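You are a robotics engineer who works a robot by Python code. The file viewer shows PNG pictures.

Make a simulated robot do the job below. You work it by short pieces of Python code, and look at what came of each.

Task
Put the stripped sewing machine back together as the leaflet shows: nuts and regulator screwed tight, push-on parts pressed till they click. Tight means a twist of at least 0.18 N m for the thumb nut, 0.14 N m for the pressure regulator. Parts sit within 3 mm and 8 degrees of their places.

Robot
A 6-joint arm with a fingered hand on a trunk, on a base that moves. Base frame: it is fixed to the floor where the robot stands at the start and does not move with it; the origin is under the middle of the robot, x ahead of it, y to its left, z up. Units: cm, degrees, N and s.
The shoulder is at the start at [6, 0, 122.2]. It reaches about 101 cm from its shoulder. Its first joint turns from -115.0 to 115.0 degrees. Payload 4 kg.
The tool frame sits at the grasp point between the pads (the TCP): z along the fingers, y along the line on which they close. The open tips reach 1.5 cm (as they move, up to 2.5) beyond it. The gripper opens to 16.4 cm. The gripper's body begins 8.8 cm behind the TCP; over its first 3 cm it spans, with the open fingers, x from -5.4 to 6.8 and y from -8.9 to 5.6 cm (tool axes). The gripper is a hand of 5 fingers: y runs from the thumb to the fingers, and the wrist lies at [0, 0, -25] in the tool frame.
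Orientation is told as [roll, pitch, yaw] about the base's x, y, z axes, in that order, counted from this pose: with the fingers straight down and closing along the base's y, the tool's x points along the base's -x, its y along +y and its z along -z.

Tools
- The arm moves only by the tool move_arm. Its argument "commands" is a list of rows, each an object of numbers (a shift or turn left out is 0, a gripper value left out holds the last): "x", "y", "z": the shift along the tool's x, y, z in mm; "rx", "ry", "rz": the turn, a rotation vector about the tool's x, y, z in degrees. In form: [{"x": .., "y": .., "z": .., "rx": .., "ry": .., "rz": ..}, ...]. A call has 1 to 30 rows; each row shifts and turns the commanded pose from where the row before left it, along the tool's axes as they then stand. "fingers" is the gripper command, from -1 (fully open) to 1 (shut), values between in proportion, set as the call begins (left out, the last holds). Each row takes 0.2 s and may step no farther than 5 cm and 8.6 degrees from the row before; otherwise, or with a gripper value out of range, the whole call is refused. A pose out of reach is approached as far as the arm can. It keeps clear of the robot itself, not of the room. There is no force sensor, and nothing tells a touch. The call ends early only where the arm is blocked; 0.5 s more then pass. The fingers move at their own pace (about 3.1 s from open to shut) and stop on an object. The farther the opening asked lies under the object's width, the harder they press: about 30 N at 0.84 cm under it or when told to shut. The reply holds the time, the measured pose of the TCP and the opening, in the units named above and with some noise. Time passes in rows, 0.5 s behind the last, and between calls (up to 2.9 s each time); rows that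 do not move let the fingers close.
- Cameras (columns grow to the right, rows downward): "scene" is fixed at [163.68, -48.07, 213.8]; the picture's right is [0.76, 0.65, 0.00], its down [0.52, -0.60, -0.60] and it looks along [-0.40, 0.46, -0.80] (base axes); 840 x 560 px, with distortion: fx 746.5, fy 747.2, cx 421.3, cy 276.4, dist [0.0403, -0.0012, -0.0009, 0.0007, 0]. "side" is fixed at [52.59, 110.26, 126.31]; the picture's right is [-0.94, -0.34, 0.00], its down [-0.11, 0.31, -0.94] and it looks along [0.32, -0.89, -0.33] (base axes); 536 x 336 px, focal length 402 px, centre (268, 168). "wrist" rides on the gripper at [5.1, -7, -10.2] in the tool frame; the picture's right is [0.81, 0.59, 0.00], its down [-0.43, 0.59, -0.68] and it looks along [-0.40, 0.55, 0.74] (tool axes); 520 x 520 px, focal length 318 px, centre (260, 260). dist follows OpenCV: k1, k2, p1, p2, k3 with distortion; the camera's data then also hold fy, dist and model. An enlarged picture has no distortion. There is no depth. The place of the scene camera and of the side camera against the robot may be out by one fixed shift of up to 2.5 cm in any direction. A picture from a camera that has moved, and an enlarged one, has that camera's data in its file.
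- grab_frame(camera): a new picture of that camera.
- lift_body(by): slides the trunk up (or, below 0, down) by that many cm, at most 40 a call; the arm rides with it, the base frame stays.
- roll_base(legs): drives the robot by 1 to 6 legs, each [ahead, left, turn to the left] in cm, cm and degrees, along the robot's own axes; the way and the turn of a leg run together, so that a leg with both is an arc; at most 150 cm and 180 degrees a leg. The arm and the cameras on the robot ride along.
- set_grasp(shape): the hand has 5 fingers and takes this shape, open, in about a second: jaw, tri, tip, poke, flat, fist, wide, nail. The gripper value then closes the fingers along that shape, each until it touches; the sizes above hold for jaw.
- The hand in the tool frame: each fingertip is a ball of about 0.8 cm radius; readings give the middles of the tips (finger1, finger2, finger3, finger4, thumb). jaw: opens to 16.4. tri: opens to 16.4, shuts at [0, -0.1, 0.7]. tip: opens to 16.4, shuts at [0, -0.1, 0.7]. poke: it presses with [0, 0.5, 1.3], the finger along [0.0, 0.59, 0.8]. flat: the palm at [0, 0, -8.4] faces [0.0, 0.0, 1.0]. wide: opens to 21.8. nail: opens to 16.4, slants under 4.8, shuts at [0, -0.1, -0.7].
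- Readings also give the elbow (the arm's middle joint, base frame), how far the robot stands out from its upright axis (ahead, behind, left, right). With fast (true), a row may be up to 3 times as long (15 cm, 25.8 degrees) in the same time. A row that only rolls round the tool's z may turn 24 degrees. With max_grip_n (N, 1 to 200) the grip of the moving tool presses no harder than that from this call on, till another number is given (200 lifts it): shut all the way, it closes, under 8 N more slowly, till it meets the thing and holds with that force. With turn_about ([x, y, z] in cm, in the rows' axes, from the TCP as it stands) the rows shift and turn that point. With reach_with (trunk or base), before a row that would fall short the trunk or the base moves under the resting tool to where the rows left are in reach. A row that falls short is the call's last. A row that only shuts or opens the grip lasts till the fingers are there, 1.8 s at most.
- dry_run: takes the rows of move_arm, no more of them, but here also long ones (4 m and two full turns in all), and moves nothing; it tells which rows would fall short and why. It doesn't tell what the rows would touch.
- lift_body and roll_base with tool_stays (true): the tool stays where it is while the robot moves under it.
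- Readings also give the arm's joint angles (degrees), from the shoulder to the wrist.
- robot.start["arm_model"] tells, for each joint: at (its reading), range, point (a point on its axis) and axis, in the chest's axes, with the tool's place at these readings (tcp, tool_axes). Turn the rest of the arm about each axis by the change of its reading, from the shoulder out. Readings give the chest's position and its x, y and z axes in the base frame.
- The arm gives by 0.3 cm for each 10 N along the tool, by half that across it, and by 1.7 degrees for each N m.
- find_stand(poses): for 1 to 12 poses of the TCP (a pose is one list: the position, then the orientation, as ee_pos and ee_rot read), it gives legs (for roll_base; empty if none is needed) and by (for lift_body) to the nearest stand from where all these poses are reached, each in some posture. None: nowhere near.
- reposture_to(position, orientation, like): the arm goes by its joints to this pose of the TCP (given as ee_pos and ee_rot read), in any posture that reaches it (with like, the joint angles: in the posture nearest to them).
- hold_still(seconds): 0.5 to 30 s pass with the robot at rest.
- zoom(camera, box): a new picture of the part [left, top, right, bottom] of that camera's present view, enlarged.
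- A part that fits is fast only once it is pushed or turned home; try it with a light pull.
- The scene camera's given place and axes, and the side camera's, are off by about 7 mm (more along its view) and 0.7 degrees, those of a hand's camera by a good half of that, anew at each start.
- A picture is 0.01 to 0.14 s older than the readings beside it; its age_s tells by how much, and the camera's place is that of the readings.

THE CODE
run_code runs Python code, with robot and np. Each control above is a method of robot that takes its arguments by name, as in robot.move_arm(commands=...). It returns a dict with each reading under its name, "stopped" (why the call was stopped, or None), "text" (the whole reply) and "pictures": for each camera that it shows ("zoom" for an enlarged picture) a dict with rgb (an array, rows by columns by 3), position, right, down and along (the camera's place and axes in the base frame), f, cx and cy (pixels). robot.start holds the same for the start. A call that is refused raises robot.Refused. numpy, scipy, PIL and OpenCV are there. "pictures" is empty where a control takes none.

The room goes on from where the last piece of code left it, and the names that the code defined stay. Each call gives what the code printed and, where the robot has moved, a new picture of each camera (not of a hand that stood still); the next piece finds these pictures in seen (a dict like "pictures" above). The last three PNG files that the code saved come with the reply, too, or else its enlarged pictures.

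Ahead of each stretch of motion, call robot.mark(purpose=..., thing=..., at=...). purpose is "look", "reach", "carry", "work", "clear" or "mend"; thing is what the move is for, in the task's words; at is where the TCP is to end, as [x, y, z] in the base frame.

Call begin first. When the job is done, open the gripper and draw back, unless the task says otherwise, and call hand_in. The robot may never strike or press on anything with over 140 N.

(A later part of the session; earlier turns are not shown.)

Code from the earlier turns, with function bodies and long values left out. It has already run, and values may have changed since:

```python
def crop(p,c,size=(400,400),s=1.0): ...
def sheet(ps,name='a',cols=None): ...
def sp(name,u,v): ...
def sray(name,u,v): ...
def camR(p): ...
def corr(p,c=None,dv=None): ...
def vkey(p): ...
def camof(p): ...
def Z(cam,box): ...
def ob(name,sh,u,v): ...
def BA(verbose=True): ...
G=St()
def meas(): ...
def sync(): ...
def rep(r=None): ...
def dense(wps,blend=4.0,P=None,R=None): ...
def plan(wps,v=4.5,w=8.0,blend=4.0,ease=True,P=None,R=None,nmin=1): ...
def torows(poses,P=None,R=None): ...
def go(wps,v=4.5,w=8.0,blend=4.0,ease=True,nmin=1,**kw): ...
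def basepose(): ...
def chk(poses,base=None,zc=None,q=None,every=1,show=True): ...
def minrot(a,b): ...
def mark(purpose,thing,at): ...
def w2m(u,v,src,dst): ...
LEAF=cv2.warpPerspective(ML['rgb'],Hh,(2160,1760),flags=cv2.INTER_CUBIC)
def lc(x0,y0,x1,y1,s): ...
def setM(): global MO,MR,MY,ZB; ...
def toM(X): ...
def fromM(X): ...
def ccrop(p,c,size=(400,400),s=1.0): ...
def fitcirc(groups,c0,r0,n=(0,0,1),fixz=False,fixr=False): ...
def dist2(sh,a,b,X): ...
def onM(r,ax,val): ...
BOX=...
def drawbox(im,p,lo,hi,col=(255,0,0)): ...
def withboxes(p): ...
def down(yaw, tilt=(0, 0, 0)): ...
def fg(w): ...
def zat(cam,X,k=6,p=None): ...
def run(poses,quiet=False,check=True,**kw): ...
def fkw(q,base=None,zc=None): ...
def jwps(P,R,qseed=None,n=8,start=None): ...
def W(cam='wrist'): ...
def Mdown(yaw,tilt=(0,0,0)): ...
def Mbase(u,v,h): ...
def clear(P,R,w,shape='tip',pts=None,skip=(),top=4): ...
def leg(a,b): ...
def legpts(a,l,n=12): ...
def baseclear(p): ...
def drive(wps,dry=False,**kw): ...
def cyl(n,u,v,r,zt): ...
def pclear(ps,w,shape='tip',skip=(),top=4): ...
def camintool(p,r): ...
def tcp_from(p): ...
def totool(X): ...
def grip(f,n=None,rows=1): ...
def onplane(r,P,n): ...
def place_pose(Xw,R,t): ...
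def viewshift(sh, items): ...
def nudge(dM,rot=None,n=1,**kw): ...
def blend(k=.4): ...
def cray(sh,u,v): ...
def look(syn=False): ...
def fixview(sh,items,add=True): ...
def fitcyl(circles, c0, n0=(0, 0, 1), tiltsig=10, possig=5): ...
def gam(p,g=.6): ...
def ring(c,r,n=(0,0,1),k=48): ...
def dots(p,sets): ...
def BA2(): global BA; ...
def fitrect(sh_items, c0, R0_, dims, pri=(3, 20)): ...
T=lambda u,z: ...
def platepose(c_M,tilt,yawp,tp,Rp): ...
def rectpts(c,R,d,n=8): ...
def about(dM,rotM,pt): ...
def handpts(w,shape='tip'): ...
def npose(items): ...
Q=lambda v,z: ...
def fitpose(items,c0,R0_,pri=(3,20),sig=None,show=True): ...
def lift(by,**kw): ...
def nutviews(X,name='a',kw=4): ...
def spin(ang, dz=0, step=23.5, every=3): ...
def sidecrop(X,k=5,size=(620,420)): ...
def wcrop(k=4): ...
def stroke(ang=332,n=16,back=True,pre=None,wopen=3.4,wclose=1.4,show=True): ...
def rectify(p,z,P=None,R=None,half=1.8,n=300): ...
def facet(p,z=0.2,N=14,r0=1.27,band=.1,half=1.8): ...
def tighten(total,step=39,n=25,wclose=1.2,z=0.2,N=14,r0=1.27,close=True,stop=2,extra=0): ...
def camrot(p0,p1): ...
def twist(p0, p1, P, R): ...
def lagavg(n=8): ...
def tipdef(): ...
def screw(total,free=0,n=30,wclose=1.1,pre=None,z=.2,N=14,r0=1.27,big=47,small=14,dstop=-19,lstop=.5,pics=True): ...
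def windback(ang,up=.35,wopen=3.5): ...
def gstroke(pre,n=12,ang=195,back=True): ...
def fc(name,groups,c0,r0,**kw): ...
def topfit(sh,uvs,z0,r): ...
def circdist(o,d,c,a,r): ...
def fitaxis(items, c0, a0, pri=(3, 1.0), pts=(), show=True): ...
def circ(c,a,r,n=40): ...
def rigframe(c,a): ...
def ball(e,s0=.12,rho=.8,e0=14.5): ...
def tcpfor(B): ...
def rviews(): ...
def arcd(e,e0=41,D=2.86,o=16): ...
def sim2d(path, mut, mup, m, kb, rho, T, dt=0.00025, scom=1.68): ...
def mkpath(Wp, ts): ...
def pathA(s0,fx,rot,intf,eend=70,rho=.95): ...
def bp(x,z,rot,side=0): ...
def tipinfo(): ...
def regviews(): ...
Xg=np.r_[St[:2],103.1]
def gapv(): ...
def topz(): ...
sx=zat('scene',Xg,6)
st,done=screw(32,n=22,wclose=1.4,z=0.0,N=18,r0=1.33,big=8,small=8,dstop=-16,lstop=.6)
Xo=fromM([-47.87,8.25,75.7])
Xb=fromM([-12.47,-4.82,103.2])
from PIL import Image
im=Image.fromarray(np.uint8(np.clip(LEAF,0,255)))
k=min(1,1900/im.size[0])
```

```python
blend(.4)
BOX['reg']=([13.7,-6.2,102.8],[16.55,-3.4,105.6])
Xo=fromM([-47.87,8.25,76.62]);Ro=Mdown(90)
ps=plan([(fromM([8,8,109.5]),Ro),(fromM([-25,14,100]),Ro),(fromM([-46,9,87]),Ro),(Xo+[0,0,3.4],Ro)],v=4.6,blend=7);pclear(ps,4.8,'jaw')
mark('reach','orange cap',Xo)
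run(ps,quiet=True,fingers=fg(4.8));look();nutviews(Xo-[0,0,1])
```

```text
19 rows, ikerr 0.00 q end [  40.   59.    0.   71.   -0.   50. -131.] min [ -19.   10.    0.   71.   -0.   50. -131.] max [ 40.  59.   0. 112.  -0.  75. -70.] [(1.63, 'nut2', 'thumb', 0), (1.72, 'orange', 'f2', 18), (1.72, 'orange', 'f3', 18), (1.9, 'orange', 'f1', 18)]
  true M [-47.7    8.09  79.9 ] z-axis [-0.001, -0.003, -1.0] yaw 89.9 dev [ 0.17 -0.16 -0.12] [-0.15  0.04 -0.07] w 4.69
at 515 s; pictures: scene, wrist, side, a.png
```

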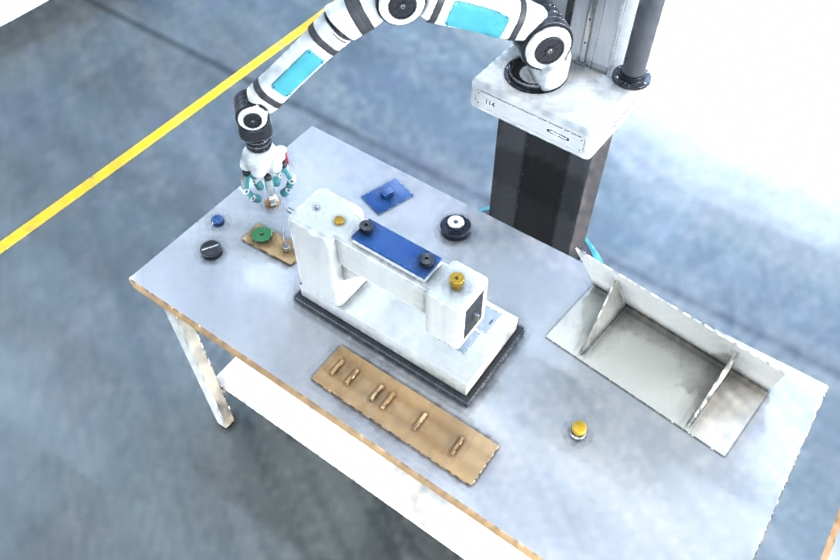

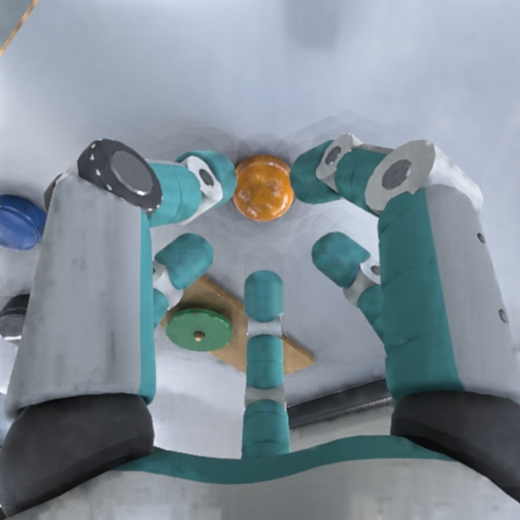

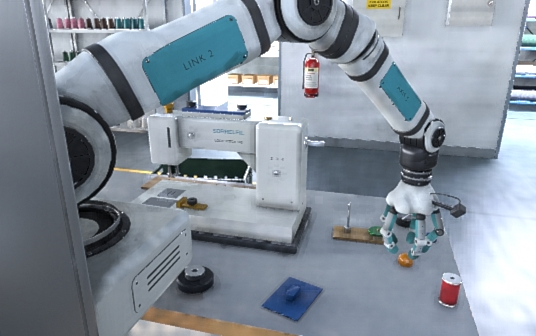

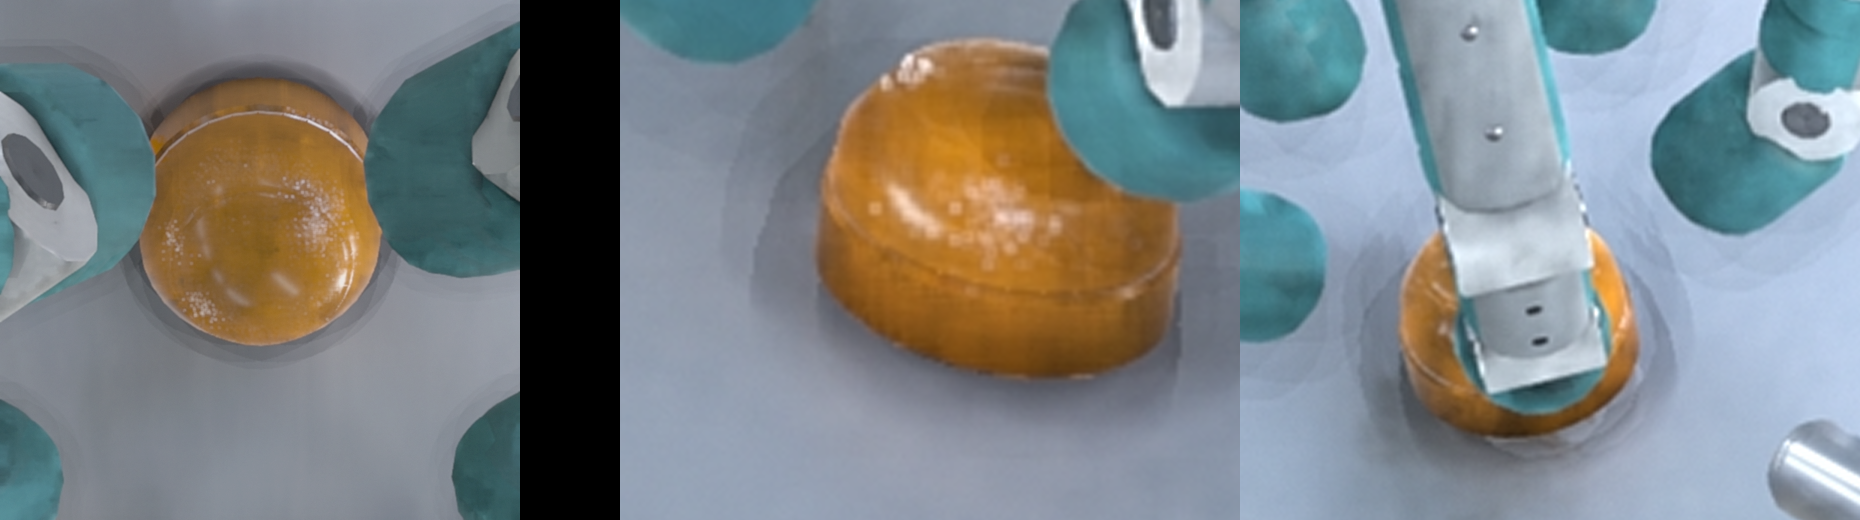

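```python
c1,r1=fc('junction w',[('a',[(156,162),(190,131),(225,117),(260,113),(295,117),(330,131),(362,160)])],fromM([-47.87,8.25,75.7]),1.6,fixz=True,fixr=True)
c2,r2=fc('base w',[('a',[(165,120),(210,88),(260,79),(320,92),(358,122)])],fromM([-47.87,8.25,74.8]),1.62,fixz=True,fixr=True)
c3,r3=fc('junction all',[('a',[(156,162),(190,131),(225,117),(260,113),(295,117),(330,131),(362,160),(823,195),(870,250),(950,283),(1050,296),(1140,283),(1180,235),(1403,330),(1420,372),(1450,395)])],fromM([-47.87,8.25,75.7]),1.6)
c4,r4=fc('base all',[('a',[(165,120),(210,88),(260,79),(320,92),(358,122),(818,260),(860,320),(950,366),(1050,378),(1140,355),(1172,310),(1415,385),(1460,425),(1520,436),(1580,425),(1625,385)])],fromM([-47.87,8.25,74.8]),1.6)
print(toM(G.aP))
```

```text
junction w [-47.78   8.18  75.7 ] 1.6 0.006
base w [-47.77   8.2   74.8 ] 1.62 0.01
junction all [-47.78   8.19  75.68] 1.599 0.033
base all [-47.85   8.27  74.89] 1.569 0.048
[-47.7    8.09  79.9 ]
at 515 s; pictures: none, as the robot has not moved
```

```python
P0=G.P+MR@np.array([-.06,.08,0])
run([(P0-[0,0,z],G.R) for z in (1.0,2.3,3.05,3.36)],quiet=True)
run([(G.P,G.R)]*4,quiet=True,fingers=fg(2.0),max_grip_n=8);look();print(G.r['fingertips'])
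mark('carry','orange cap',fromM([-12.47,-4.82,104.7]))
run([(G.P+[0,0,z],G.R) for z in (.6,1.7,3.0)],quiet=True);look();print(G.r['fingertips']);nutviews(G.aP-[0,0,1.3])
```

```text
true M [-47.89   8.29  76.46] z-axis [0.0, -0.002, -1.0] yaw 90.0 dev [ 0.04 -0.04 -0.2 ] [-0.11 -0.01 -0.  ] w 2.75
[[2.0, -0.64, 0.65], [1.11, 1.76, 0.65], [-1.31, 1.73, 0.68], [-2.19, -0.68, 0.65], [0.06, -2.08, 0.59]]
  true M [-47.89   8.38  79.54] z-axis [-0.0, -0.001, -1.0] yaw 90.0 dev [ 0.04  0.05 -0.12] [-0.07  0.01 -0.02] w 2.72
[[2.0, -0.64, 0.65], [1.11, 1.76, 0.65], [-1.31, 1.73, 0.68], [-2.04, -0.71, 0.62], [0.06, -2.08, 0.59]]
at 518 s; pictures: scene, wrist, side, a.png
```

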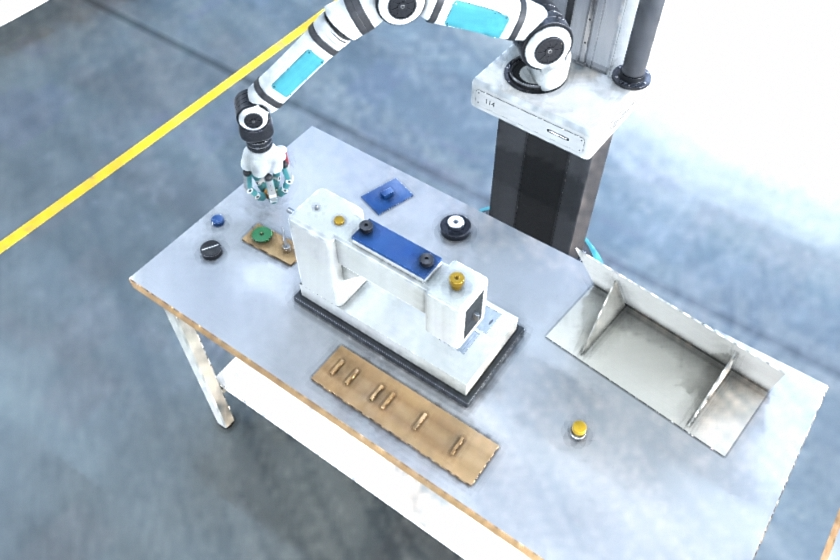

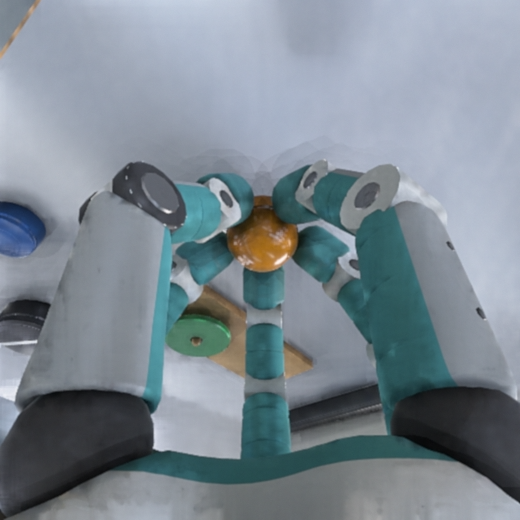

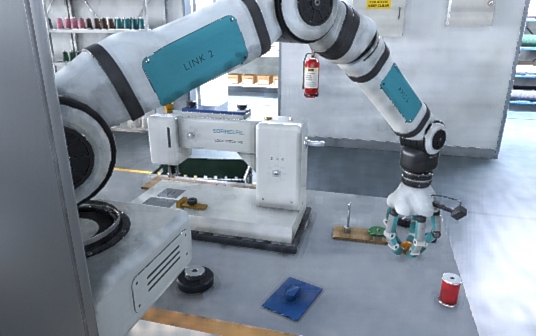

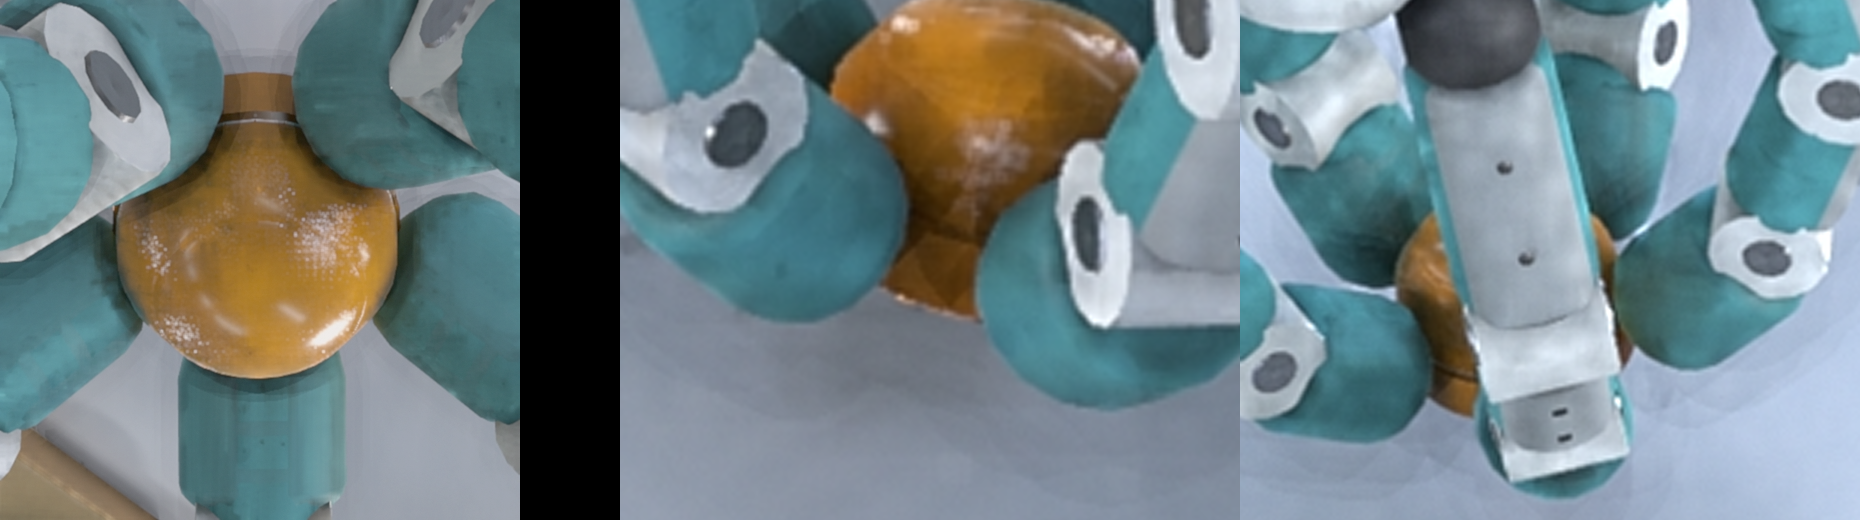

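```python
cj,_=fc('junction',[('a',[(116,225),(119,205),(222,124),(258,120),(296,124),(396,205),(398,225),(930,237),(975,243)])],G.aP-[0,0,.85],1.6,fixr=True)
print('tool',((cj-G.aP)@G.aR).round(2))
capT=np.r_[((cj-G.aP)@G.aR)[:2],1.75]
blend(.5)
Xb=fromM([-12.47,-4.82,102.83]);Ph=Xb-Ro@capT+[0,0,3.6]
ps=plan([(fromM([-44,10,90]),Ro),(fromM([-28,7,106]),Ro),(fromM([-16,-2,109]),Ro),(Ph,Ro)],v=3.6,blend=7);pclear(ps,2.7,'jaw',skip=('orange',))
run(ps,quiet=True);look();print(G.r['fingertips'])
Xm=Xb+[0,0,2.4]
sheet([gam(zat('wrist',Xb+[0,0,2.5],3,G.w),.9),crop(zat('side',Xm,6),Xm+[0,0,.8],(620,620),2.7),crop(zat('scene',Xm,6),Xm+[0,0,.8],(620,620),2.4)],'a')
```

```text
junction [-47.71   8.22  78.62] 1.6 0.03
tool [-0.16  0.18  0.92]
17 rows, ikerr 0.00 q end [  6.  34.   0.  72.  -0.  74. -97.] min [   6.   24.    0.   72.   -0.   50. -131.] max [ 39.  56.   0.  92.  -0.  74. -97.] [(2.78, 'nut1', 'f3', 16), (2.83, 'nut1', 'f2', 16), (2.92, 'pillar', 'f3', 11), (3.04, 'boss', 'f3', 16)]
  true M [-12.7   -4.86 108.1 ] z-axis [-0.002, 0.001, -1.0] yaw 90.0 dev [-0.06 -0.2  -0.08] [ 0.04  0.12 -0.  ] w 2.76
[[1.93, -0.59, 0.52], [1.11, 1.76, 0.65], [-1.33, 1.69, 0.72], [-2.08, -0.68, 0.54], [0.06, -2.08, 0.59]]
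at 523 s; pictures: scene, wrist, side, a.png
```

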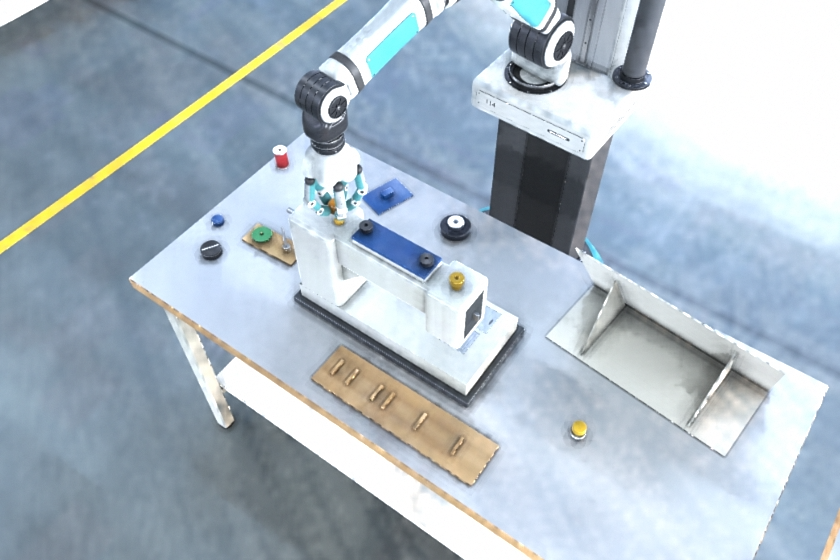

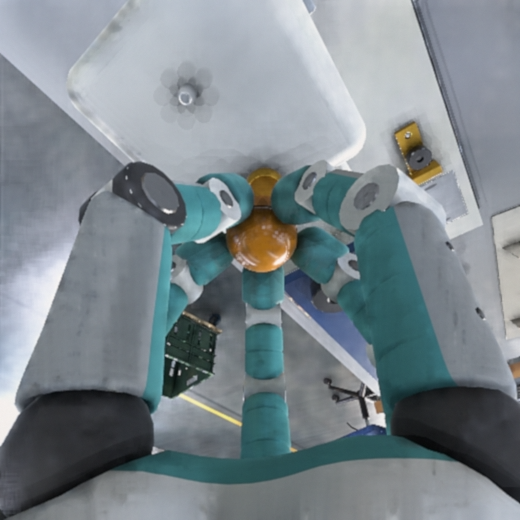

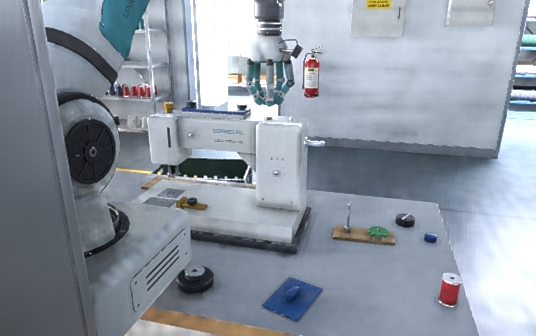

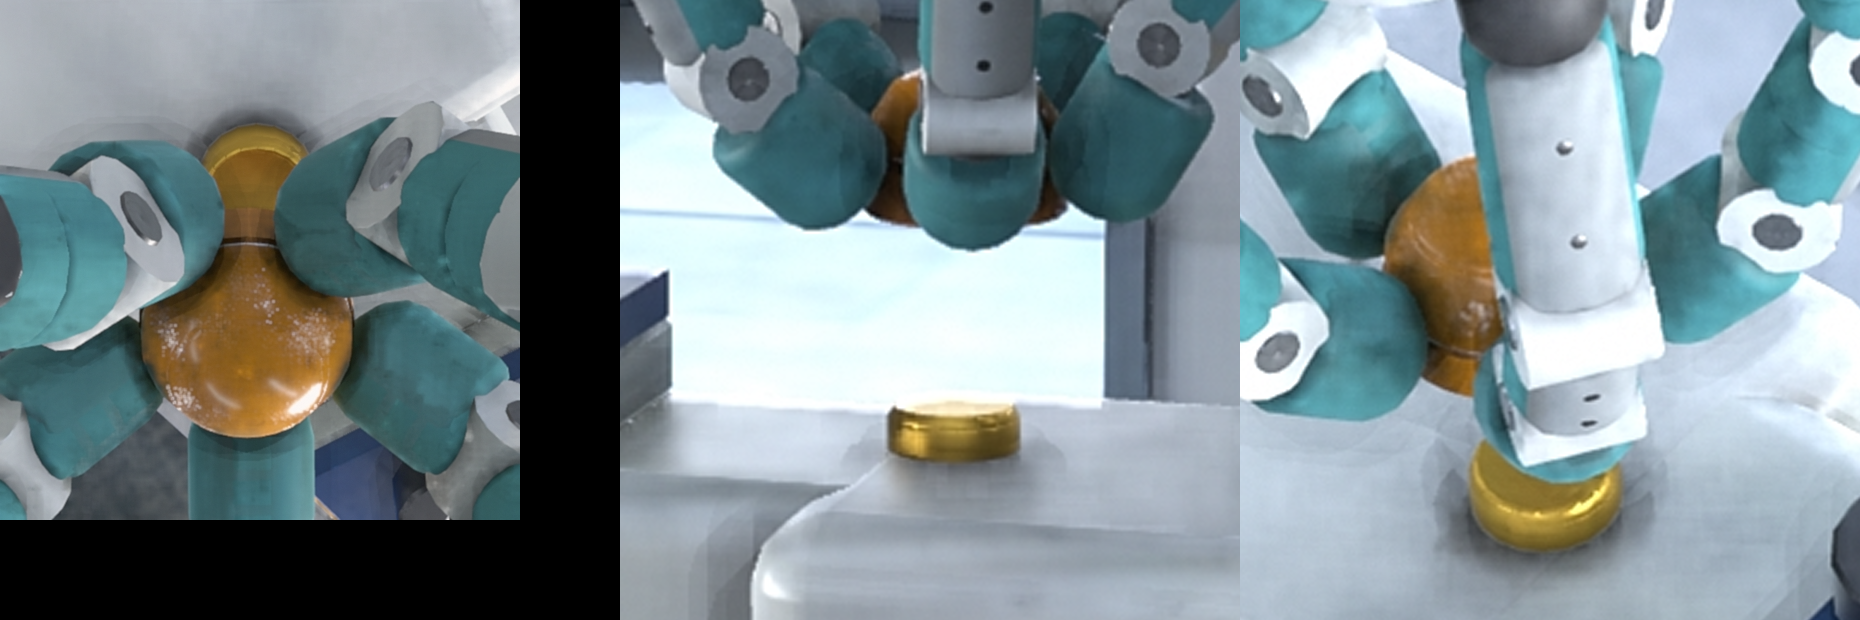

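```python
cb,_=fc('boss',[('a',[(204,155),(225,132),(256,124),(290,132),(308,152),(888,450),(900,457),(950,461),(1000,459),(1021,451),(1472,510),(1495,540),(1545,551),(1595,535),(1620,500)])],Xb,1.03)
cbw,_=fc('boss w',[('a',[(204,155),(225,132),(256,124),(290,132),(308,152)])],Xb+[0,0,.05],1.03,fixz=True,fixr=True)
cj,_=fc('junction',[('a',[(222,246),(247,243),(275,246),(141,320),(353,320),(893,160),(1428,342),(1455,352),(1478,357)])],G.aP-[0,0,.85],1.6,fixr=True)
cc,_=fc('cap bottom',[('a',[(224,211),(250,208),(274,211),(866,208),(880,221),(900,225),(1040,222),(1060,215),(1068,205),(1420,372),(1445,390),(1470,396)])],G.aP-[0,0,1.75],1.58,fixr=True)
ccw,_=fc('junction w',[('a',[(222,246),(247,243),(275,246),(141,320),(353,320)])],cj,1.6,fixr=True,fixz=True)
print(toM(cb)-toM(cc),toM(cbw)-toM(ccw))
```

```text
boss [-12.52  -4.81 102.83] 1.083 0.061
boss w [-12.6   -4.74 102.88] 1.03 0.012
junction [-12.59  -4.96 107.18] 1.6 0.122
cap bottom [-12.64  -4.97 106.51] 1.58 0.086
junction w [-12.56  -5.04 107.18] 1.6 0.009
[ 0.12  0.16 -3.68] [-0.05  0.3  -4.3 ]
at 523 s; pictures: none, as the robot has not moved
```

```python
P0=G.P+MR@np.array([.09,.2,0])
run([(P0-[0,0,z],G.R) for z in (.8,1.9,2.5,2.72)],quiet=True);look();print(G.r['fingertips'])
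Xm=Xb+[0,0,1]
def bossviews(X=None):
    X=Xm if X is None else X
    sheet([wcrop(3),crop(zat('side',X,6),X+[0,0,.5],(620,520),4),crop(zat('scene',X,6),X+[0,0,.3],(620,520),3)],'a')
bossviews()
```

```text
true M [-12.49  -4.53 105.37] z-axis [-0.002, -0.0, -1.0] yaw 90.0 dev [ 0.06 -0.06 -0.09] [-0.01  0.13 -0.02] w 2.73
[[1.93, -0.59, 0.52], [1.11, 1.76, 0.65], [-1.33, 1.69, 0.72], [-2.08, -0.68, 0.54], [0.06, -2.08, 0.59]]
at 524 s; pictures: scene, wrist, side, a.png
```

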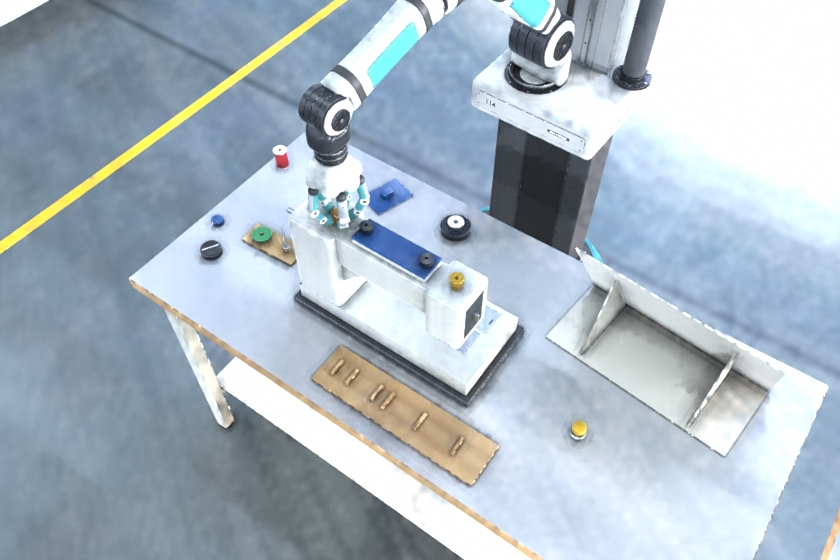

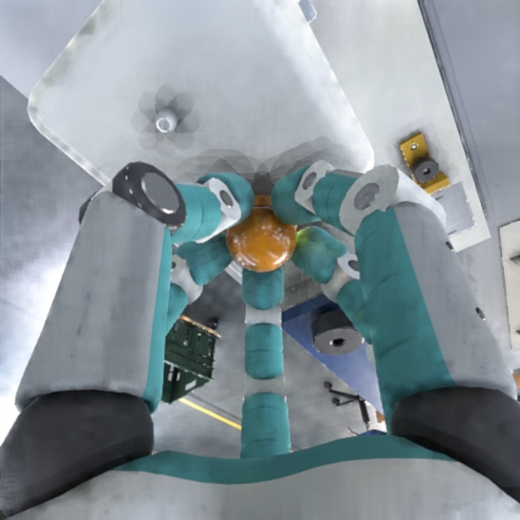

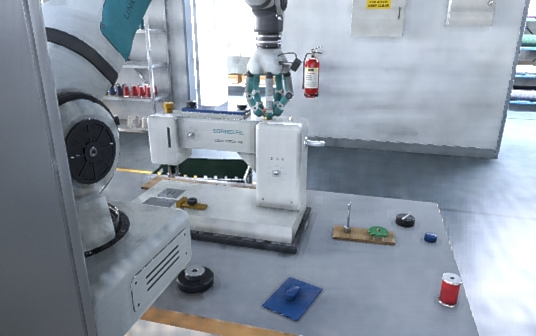

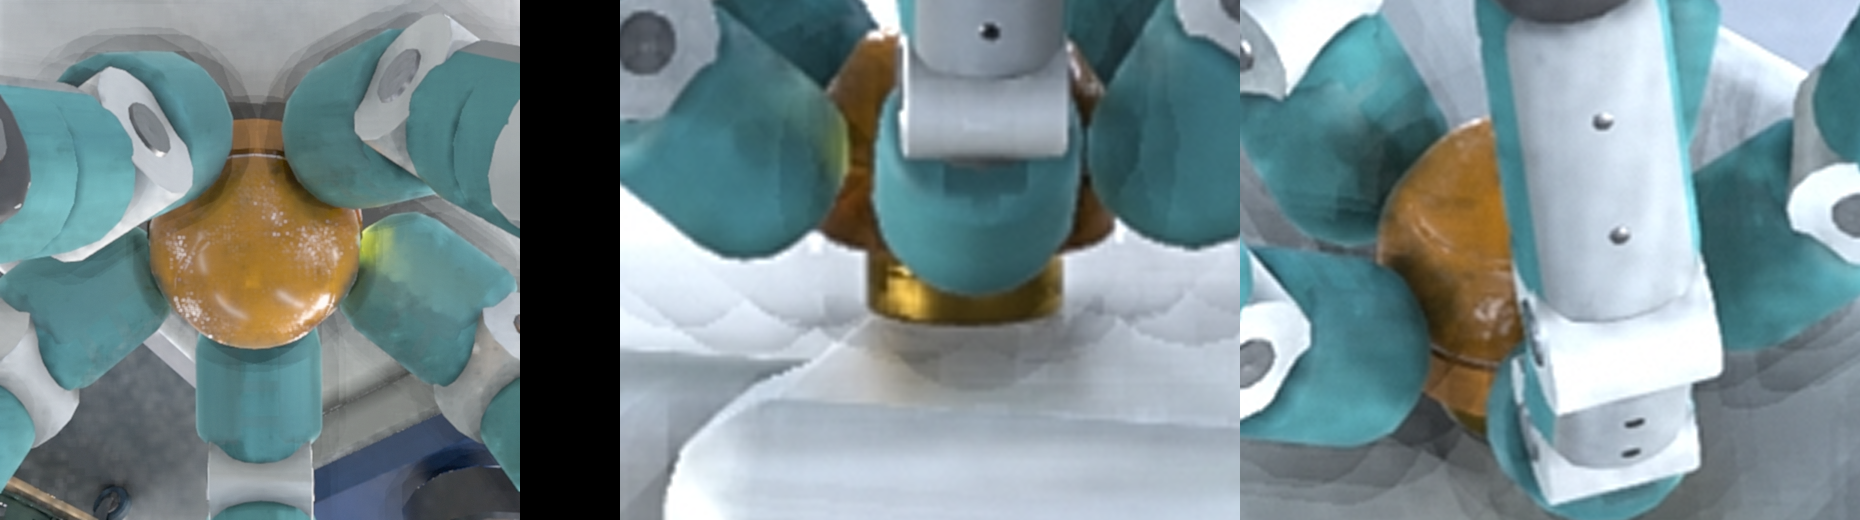

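```python
cc,_=fc('cap bottom',[('a',[(818,228),(835,243),(865,250),(1070,248),(1100,242),(1116,228),(1422,380),(1447,402),(1485,418),(234,121),(258,119),(282,121)])],G.aP-[0,0,1.7],1.58,fixr=True)
cj,_=fc('junction',[('a',[(1378,255),(1432,349),(1460,360),(1495,366),(850,168),(870,172),(232,157),(257,154),(283,157),(151,240),(361,240)])],G.aP-[0,0,.85],1.6,fixr=True)
cb2,_=fc('boss',[('a',[(868,308),(890,320),(960,324),(1030,322),(1062,310),(1450,414),(1467,427),(1485,434)])],Xb,1.08,fixr=True)
print(toM(cb)-toM(cc),toM(cb2)-toM(cc))
```

```text
cap bottom [-12.48  -4.68 103.68] 1.58 0.043
junction [-12.42  -4.69 104.53] 1.6 0.076
boss [-12.45  -4.81 102.84] 1.08 0.025
[-0.04 -0.13 -0.85] [ 0.02 -0.13 -0.84]
at 524 s; pictures: none, as the robot has not moved
```

```python
P0=G.P+MR@np.array([0,-.11,0])
run([(P0-[0,0,z],G.R) for z in (.1,.35,.6,.85)],quiet=True,max_grip_n=12);look();print(G.r['fingertips']);bossviews()
```

```text
true M [-12.48  -4.64 104.71] z-axis [-0.002, -0.007, -1.0] yaw 90.1 dev [ 0.07 -0.06  0.1 ] [-0.4   0.09  0.07] w 2.71
[[1.93, -0.59, 0.52], [1.2, 1.6, 0.57], [-1.28, 1.74, 0.58], [-2.08, -0.52, 0.58], [0.02, -2.0, 0.61]]
at 525 s; pictures: scene, wrist, side, a.png
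```

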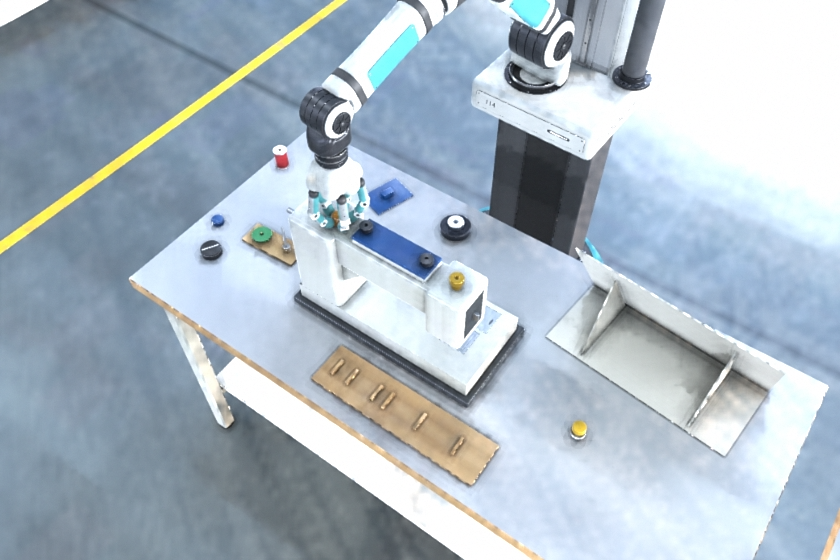

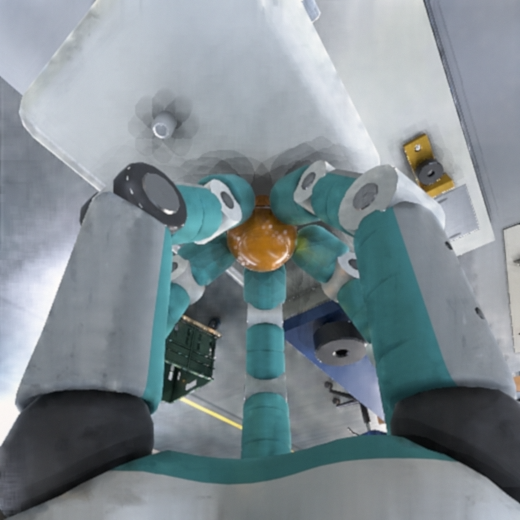

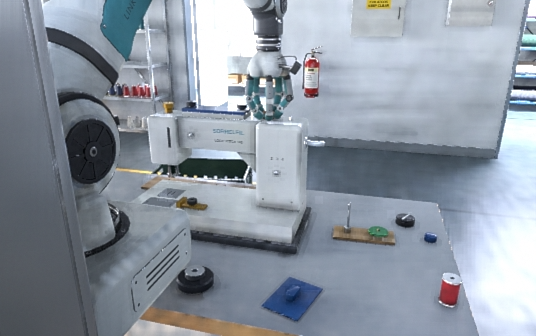

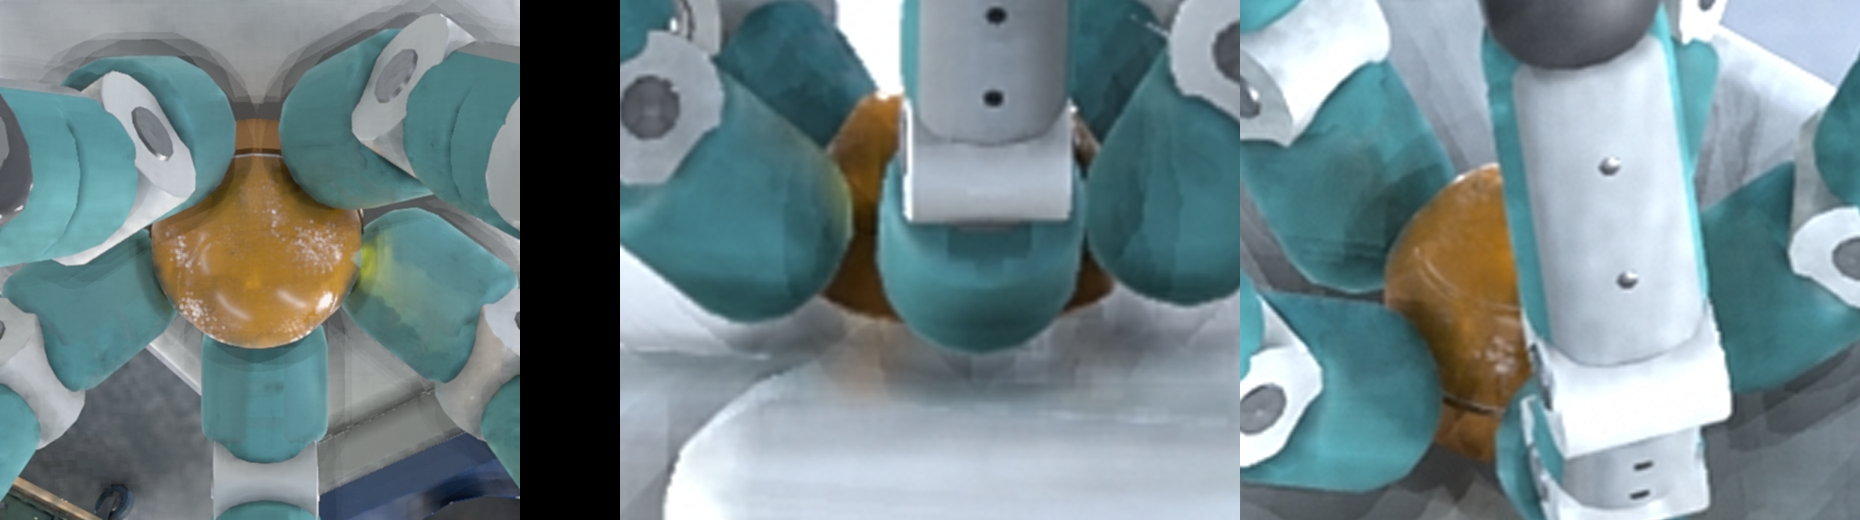

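```python
mark('work','orange cap',G.P)
Pc=G.P.copy();sv0=crop(zat('side',Xm,6),Xm+[0,0,.5],(620,520),4)
run([(Pc+[0,0,.1],G.R),(Pc+[0,0,.75],G.R),(Pc+[0,0,.75],G.R)],quiet=True,fingers=fg(3.5))
run([(G.P,G.R)]*3+[(G.P-[0,0,z],G.R) for z in (.3,.6,.85)],quiet=True,fingers=fg(1.6),max_grip_n=22);look();print(G.r['fingertips']);bossviews()
```

```text
true M [-12.49  -4.63 105.37] z-axis [-0.001, -0.009, -1.0] yaw 89.9 dev [ 0.06 -0.06  0.86] [-0.5   0.05 -0.05] w 2.66
[[1.62, -0.52, 0.52], [1.0, 1.36, 0.46], [-1.15, 1.71, 0.57], [-2.06, -0.7, 0.65], [0.04, -1.83, 0.47]]
at 529 s; pictures: scene, wrist, side, a.png
```

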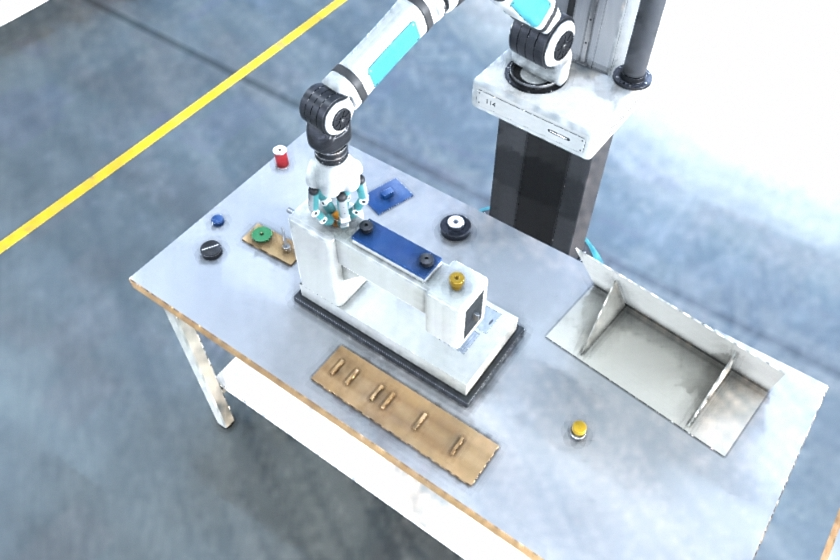

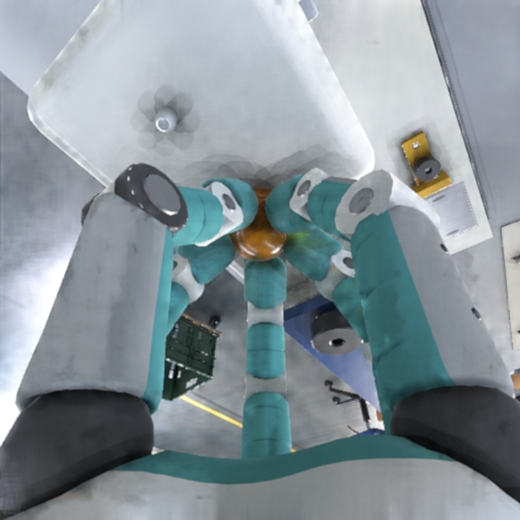

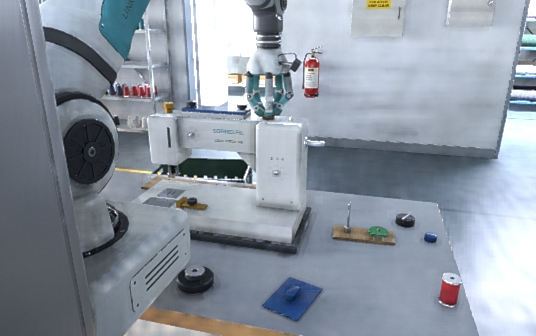

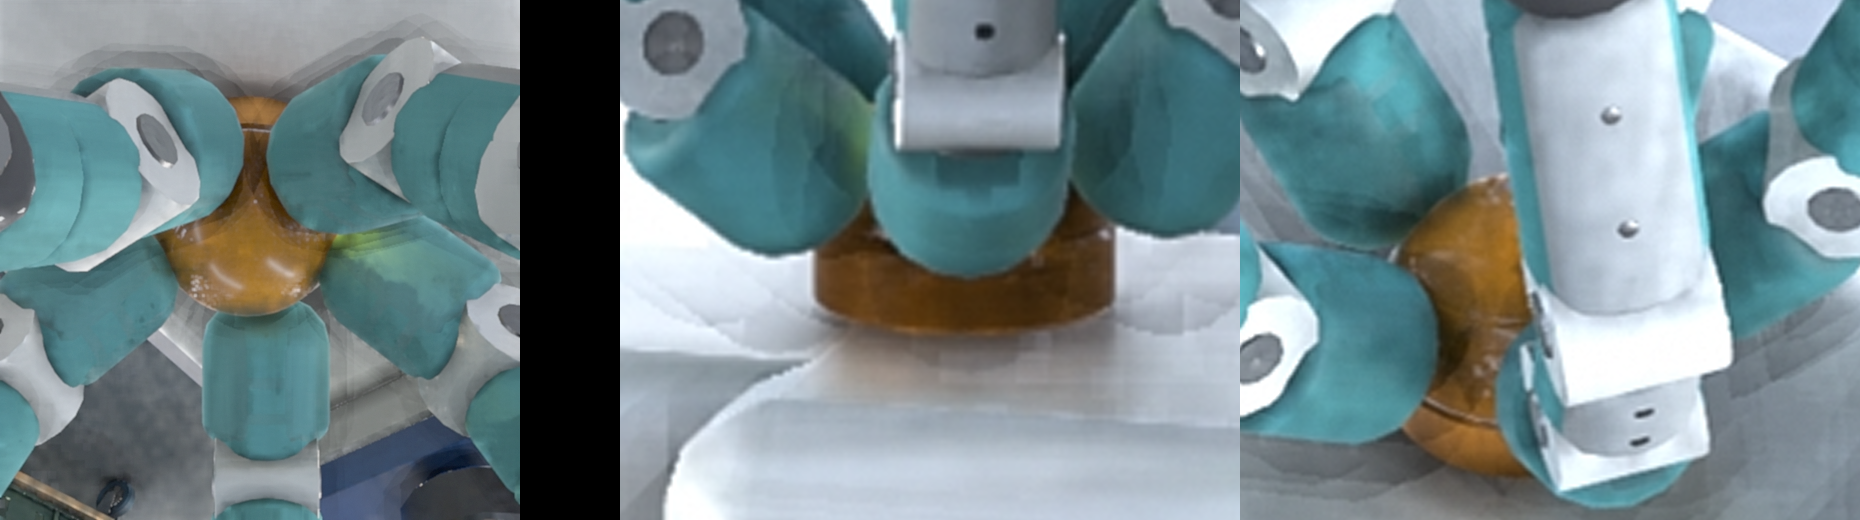

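```python
def capv(X,dz=.5): return crop(zat('side',X,6),X+[0,0,dz],(620,520),4)
sv1=capv(Xm)
run([(Pc+[0,0,.6],G.R),(Pc+[0,0,.6],G.R),(Pc+[0,0,.15],G.R)],quiet=True,fingers=fg(3.6))
run([(G.P,G.R)]*4,quiet=True,fingers=fg(2.0),max_grip_n=4);print(G.r['fingertips'],G.r['width']);look()
run([(G.P+[0,0,z],G.R) for z in (.2,.45)],quiet=True);look();print(G.r['fingertips'])
sheet([sv1,capv(Xm),wcrop(3)],'a')
```

```text
[[1.84, -0.57, 0.6], [1.17, 1.62, 0.59], [-1.32, 1.91, 0.65], [-2.26, -0.76, 0.63], [-0.06, -2.08, 0.56]] 2.91
  true M [-12.63  -4.44 104.88] z-axis [-0.004, -0.003, -1.0] yaw 90.1 dev [-0.07  0.14  0.12] [-0.16  0.21  0.1 ] w 2.91
  true M [-12.52  -4.69 105.23] z-axis [-0.004, -0.001, -1.0] yaw 90.0 dev [ 0.04 -0.11  0.02] [-0.04  0.23 -0.04] w 2.93
[[1.63, -0.58, 0.52], [1.17, 1.62, 0.59], [-1.17, 1.84, 0.58], [-2.08, -0.77, 0.59], [-0.05, -2.0, 0.49]]
at 532 s; pictures: scene, wrist, side, a.png
```

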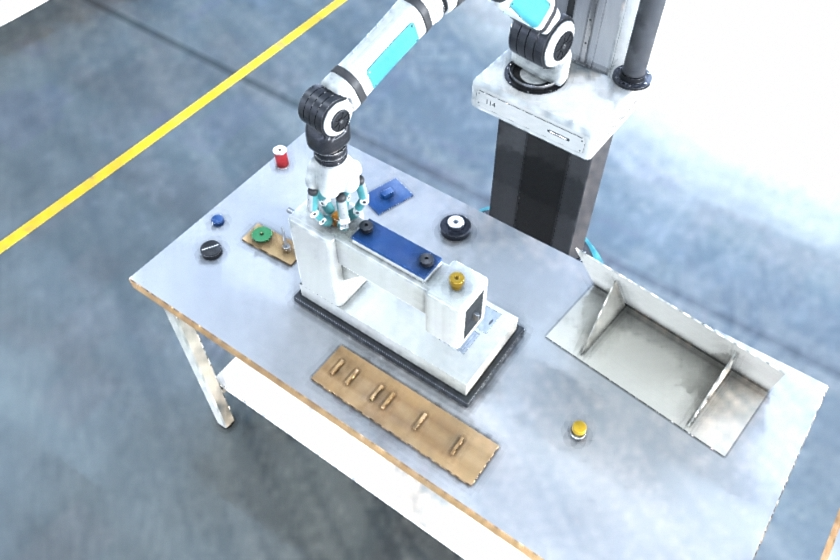

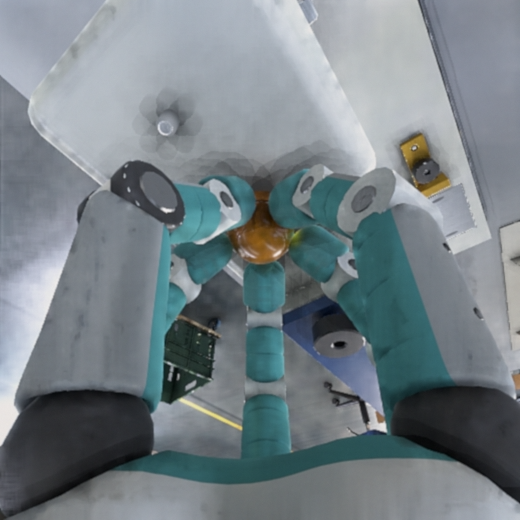

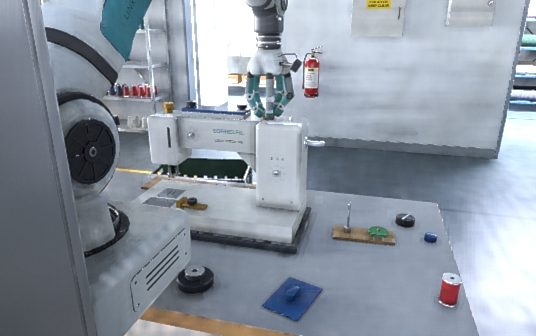

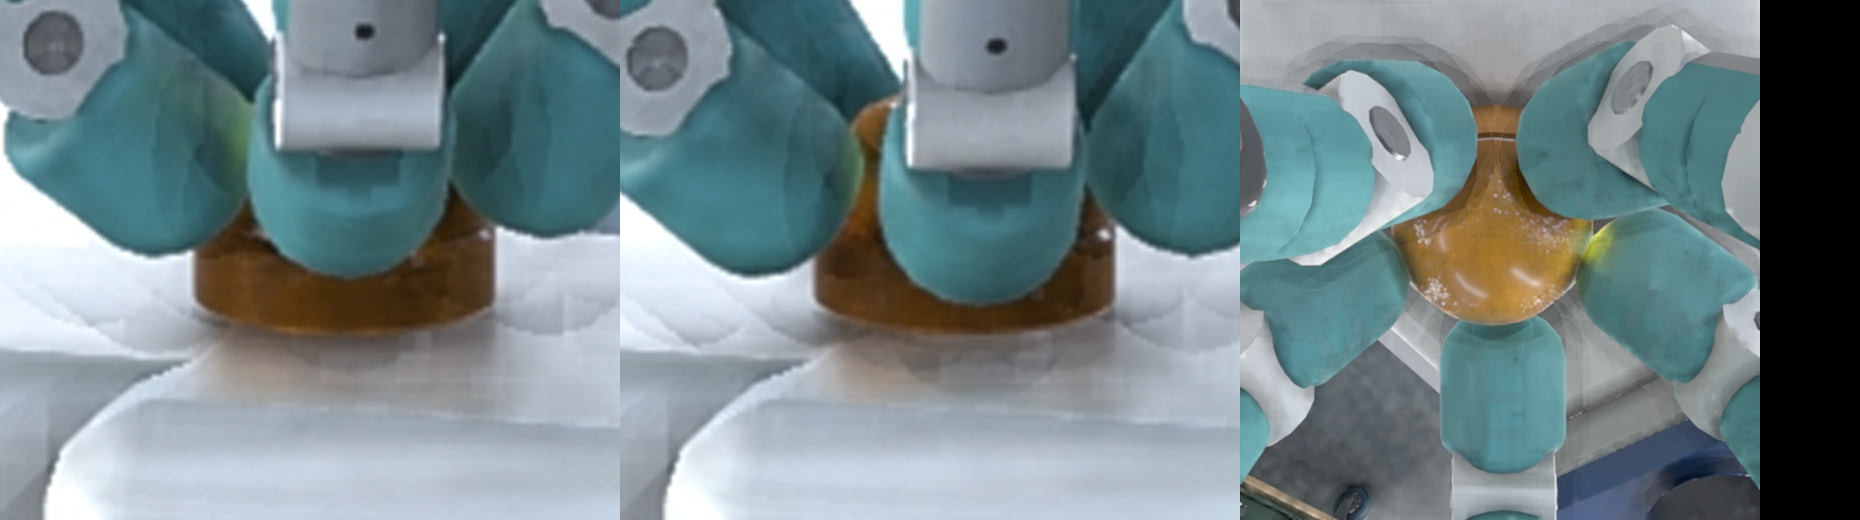

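```python
Xp=fromM([-34.25,-1.53,78.5]);Xf=fromM([-41.75,-1.92,76.6])
sheet([crop(zat('side',Xp,6),Xp+[0,0,1],(460,620),2.6),crop(zat('scene',Xp,6),Xp,(460,620),2.6),crop(zat('side',Xf,6),Xf,(460,620),3),crop(zat('scene',Xf,6),Xf,(460,620),3)],'a',4)
BOX['boss']=([-14.1,-6.45,102.8],[-10.85,-3.2,104.9]);BOX.pop('orange',None)
Rq=Mdown(90)
ps=plan([(G.P+[0,0,3.5],Rq),(fromM([-24,3,109]),Rq),(fromM([-36,3,101]),Rq),(fromM([-35,-.5,90]),Rq),(fromM([-34.25,-1.53,86]),Rq),(fromM([-34.25,-1.53,81]),Rq)],v=4,blend=4);pclear(ps,3.5,'jaw',skip=('pin',),top=6)
```

```text
14 rows, ikerr 0.00 q end [  25.   59.    0.   70.   -0.   51. -117.] min [   6.   26.    0.   70.   -0.   51. -119.] max [ 28.  59.   0.  83.  -0.  74. -98.] [(1.0, 'boss', 'f3', 0), (1.01, 'boss', 'f2', 0), (1.04, 'boss', 'f4', 0), (1.29, 'boss', 'f1', 0), (1.29, 'boss', 'thumb', 0), (2.26, 'nut1', 'f3', 0)]
at 532 s; pictures: a.png
```

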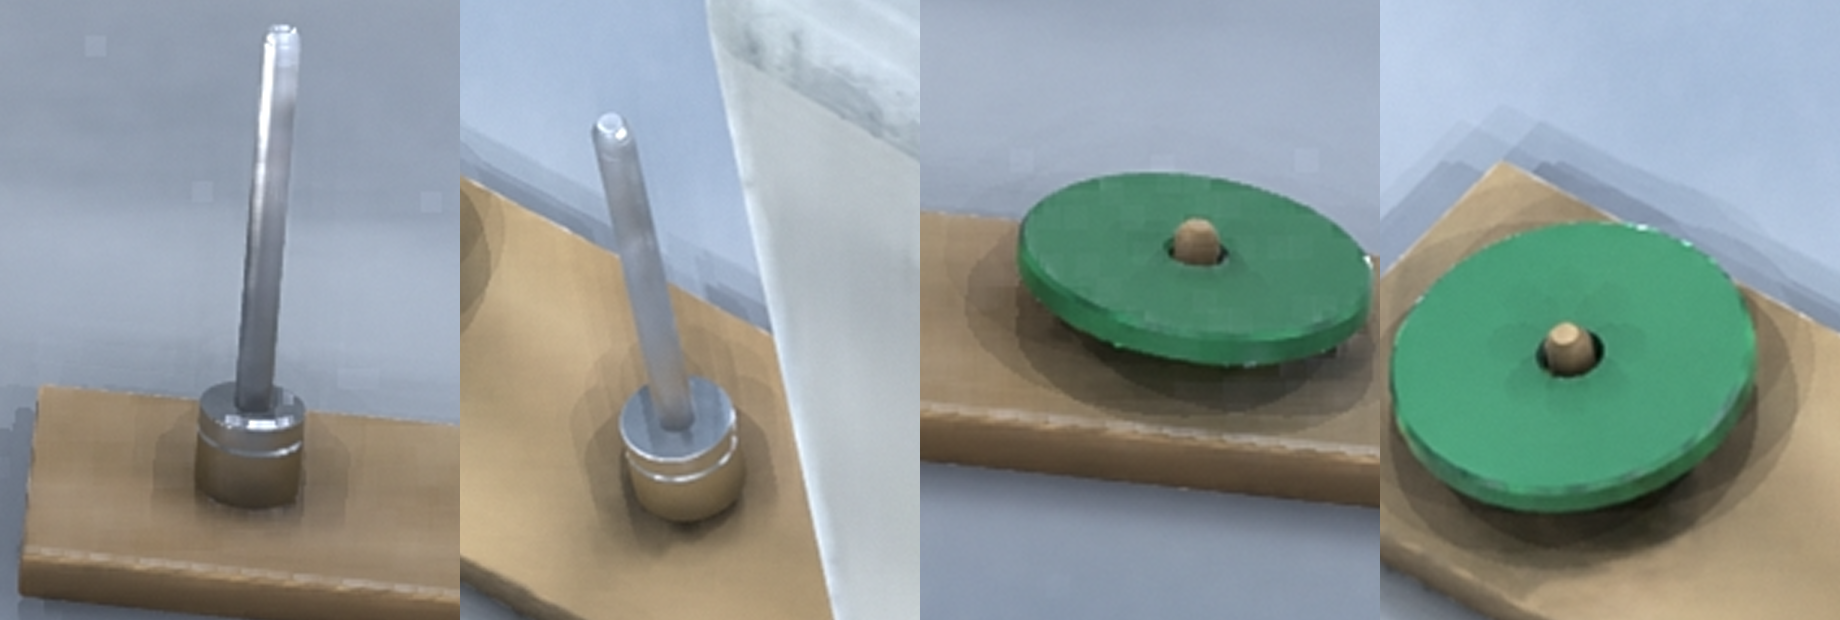

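```python
mark('reach','spool pin',fromM([-34.25,-1.53,77.6]))
ps=[(G.P,G.R)]+plan([(G.P+[0,0,3.5],Rq),(fromM([-24,3,109]),Rq),(fromM([-36,3,101]),Rq),(fromM([-35,-.5,91]),Rq),(fromM([-34.25,-1.53,87]),Rq),(fromM([-34.25,-1.53,80.2]),Rq)],v=4,blend=4)
run(ps,quiet=True,fingers=fg(3.6));look();nutviews(fromM([-34.25,-1.53,76.5]))
```

```text
true M [-34.16  -1.68  80.1 ] z-axis [-0.002, -0.001, -1.0] yaw 89.9 dev [ 0.09 -0.15 -0.1 ] [-0.04  0.11 -0.08] w 3.67
at 537 s; pictures: scene, wrist, side, a.png
```

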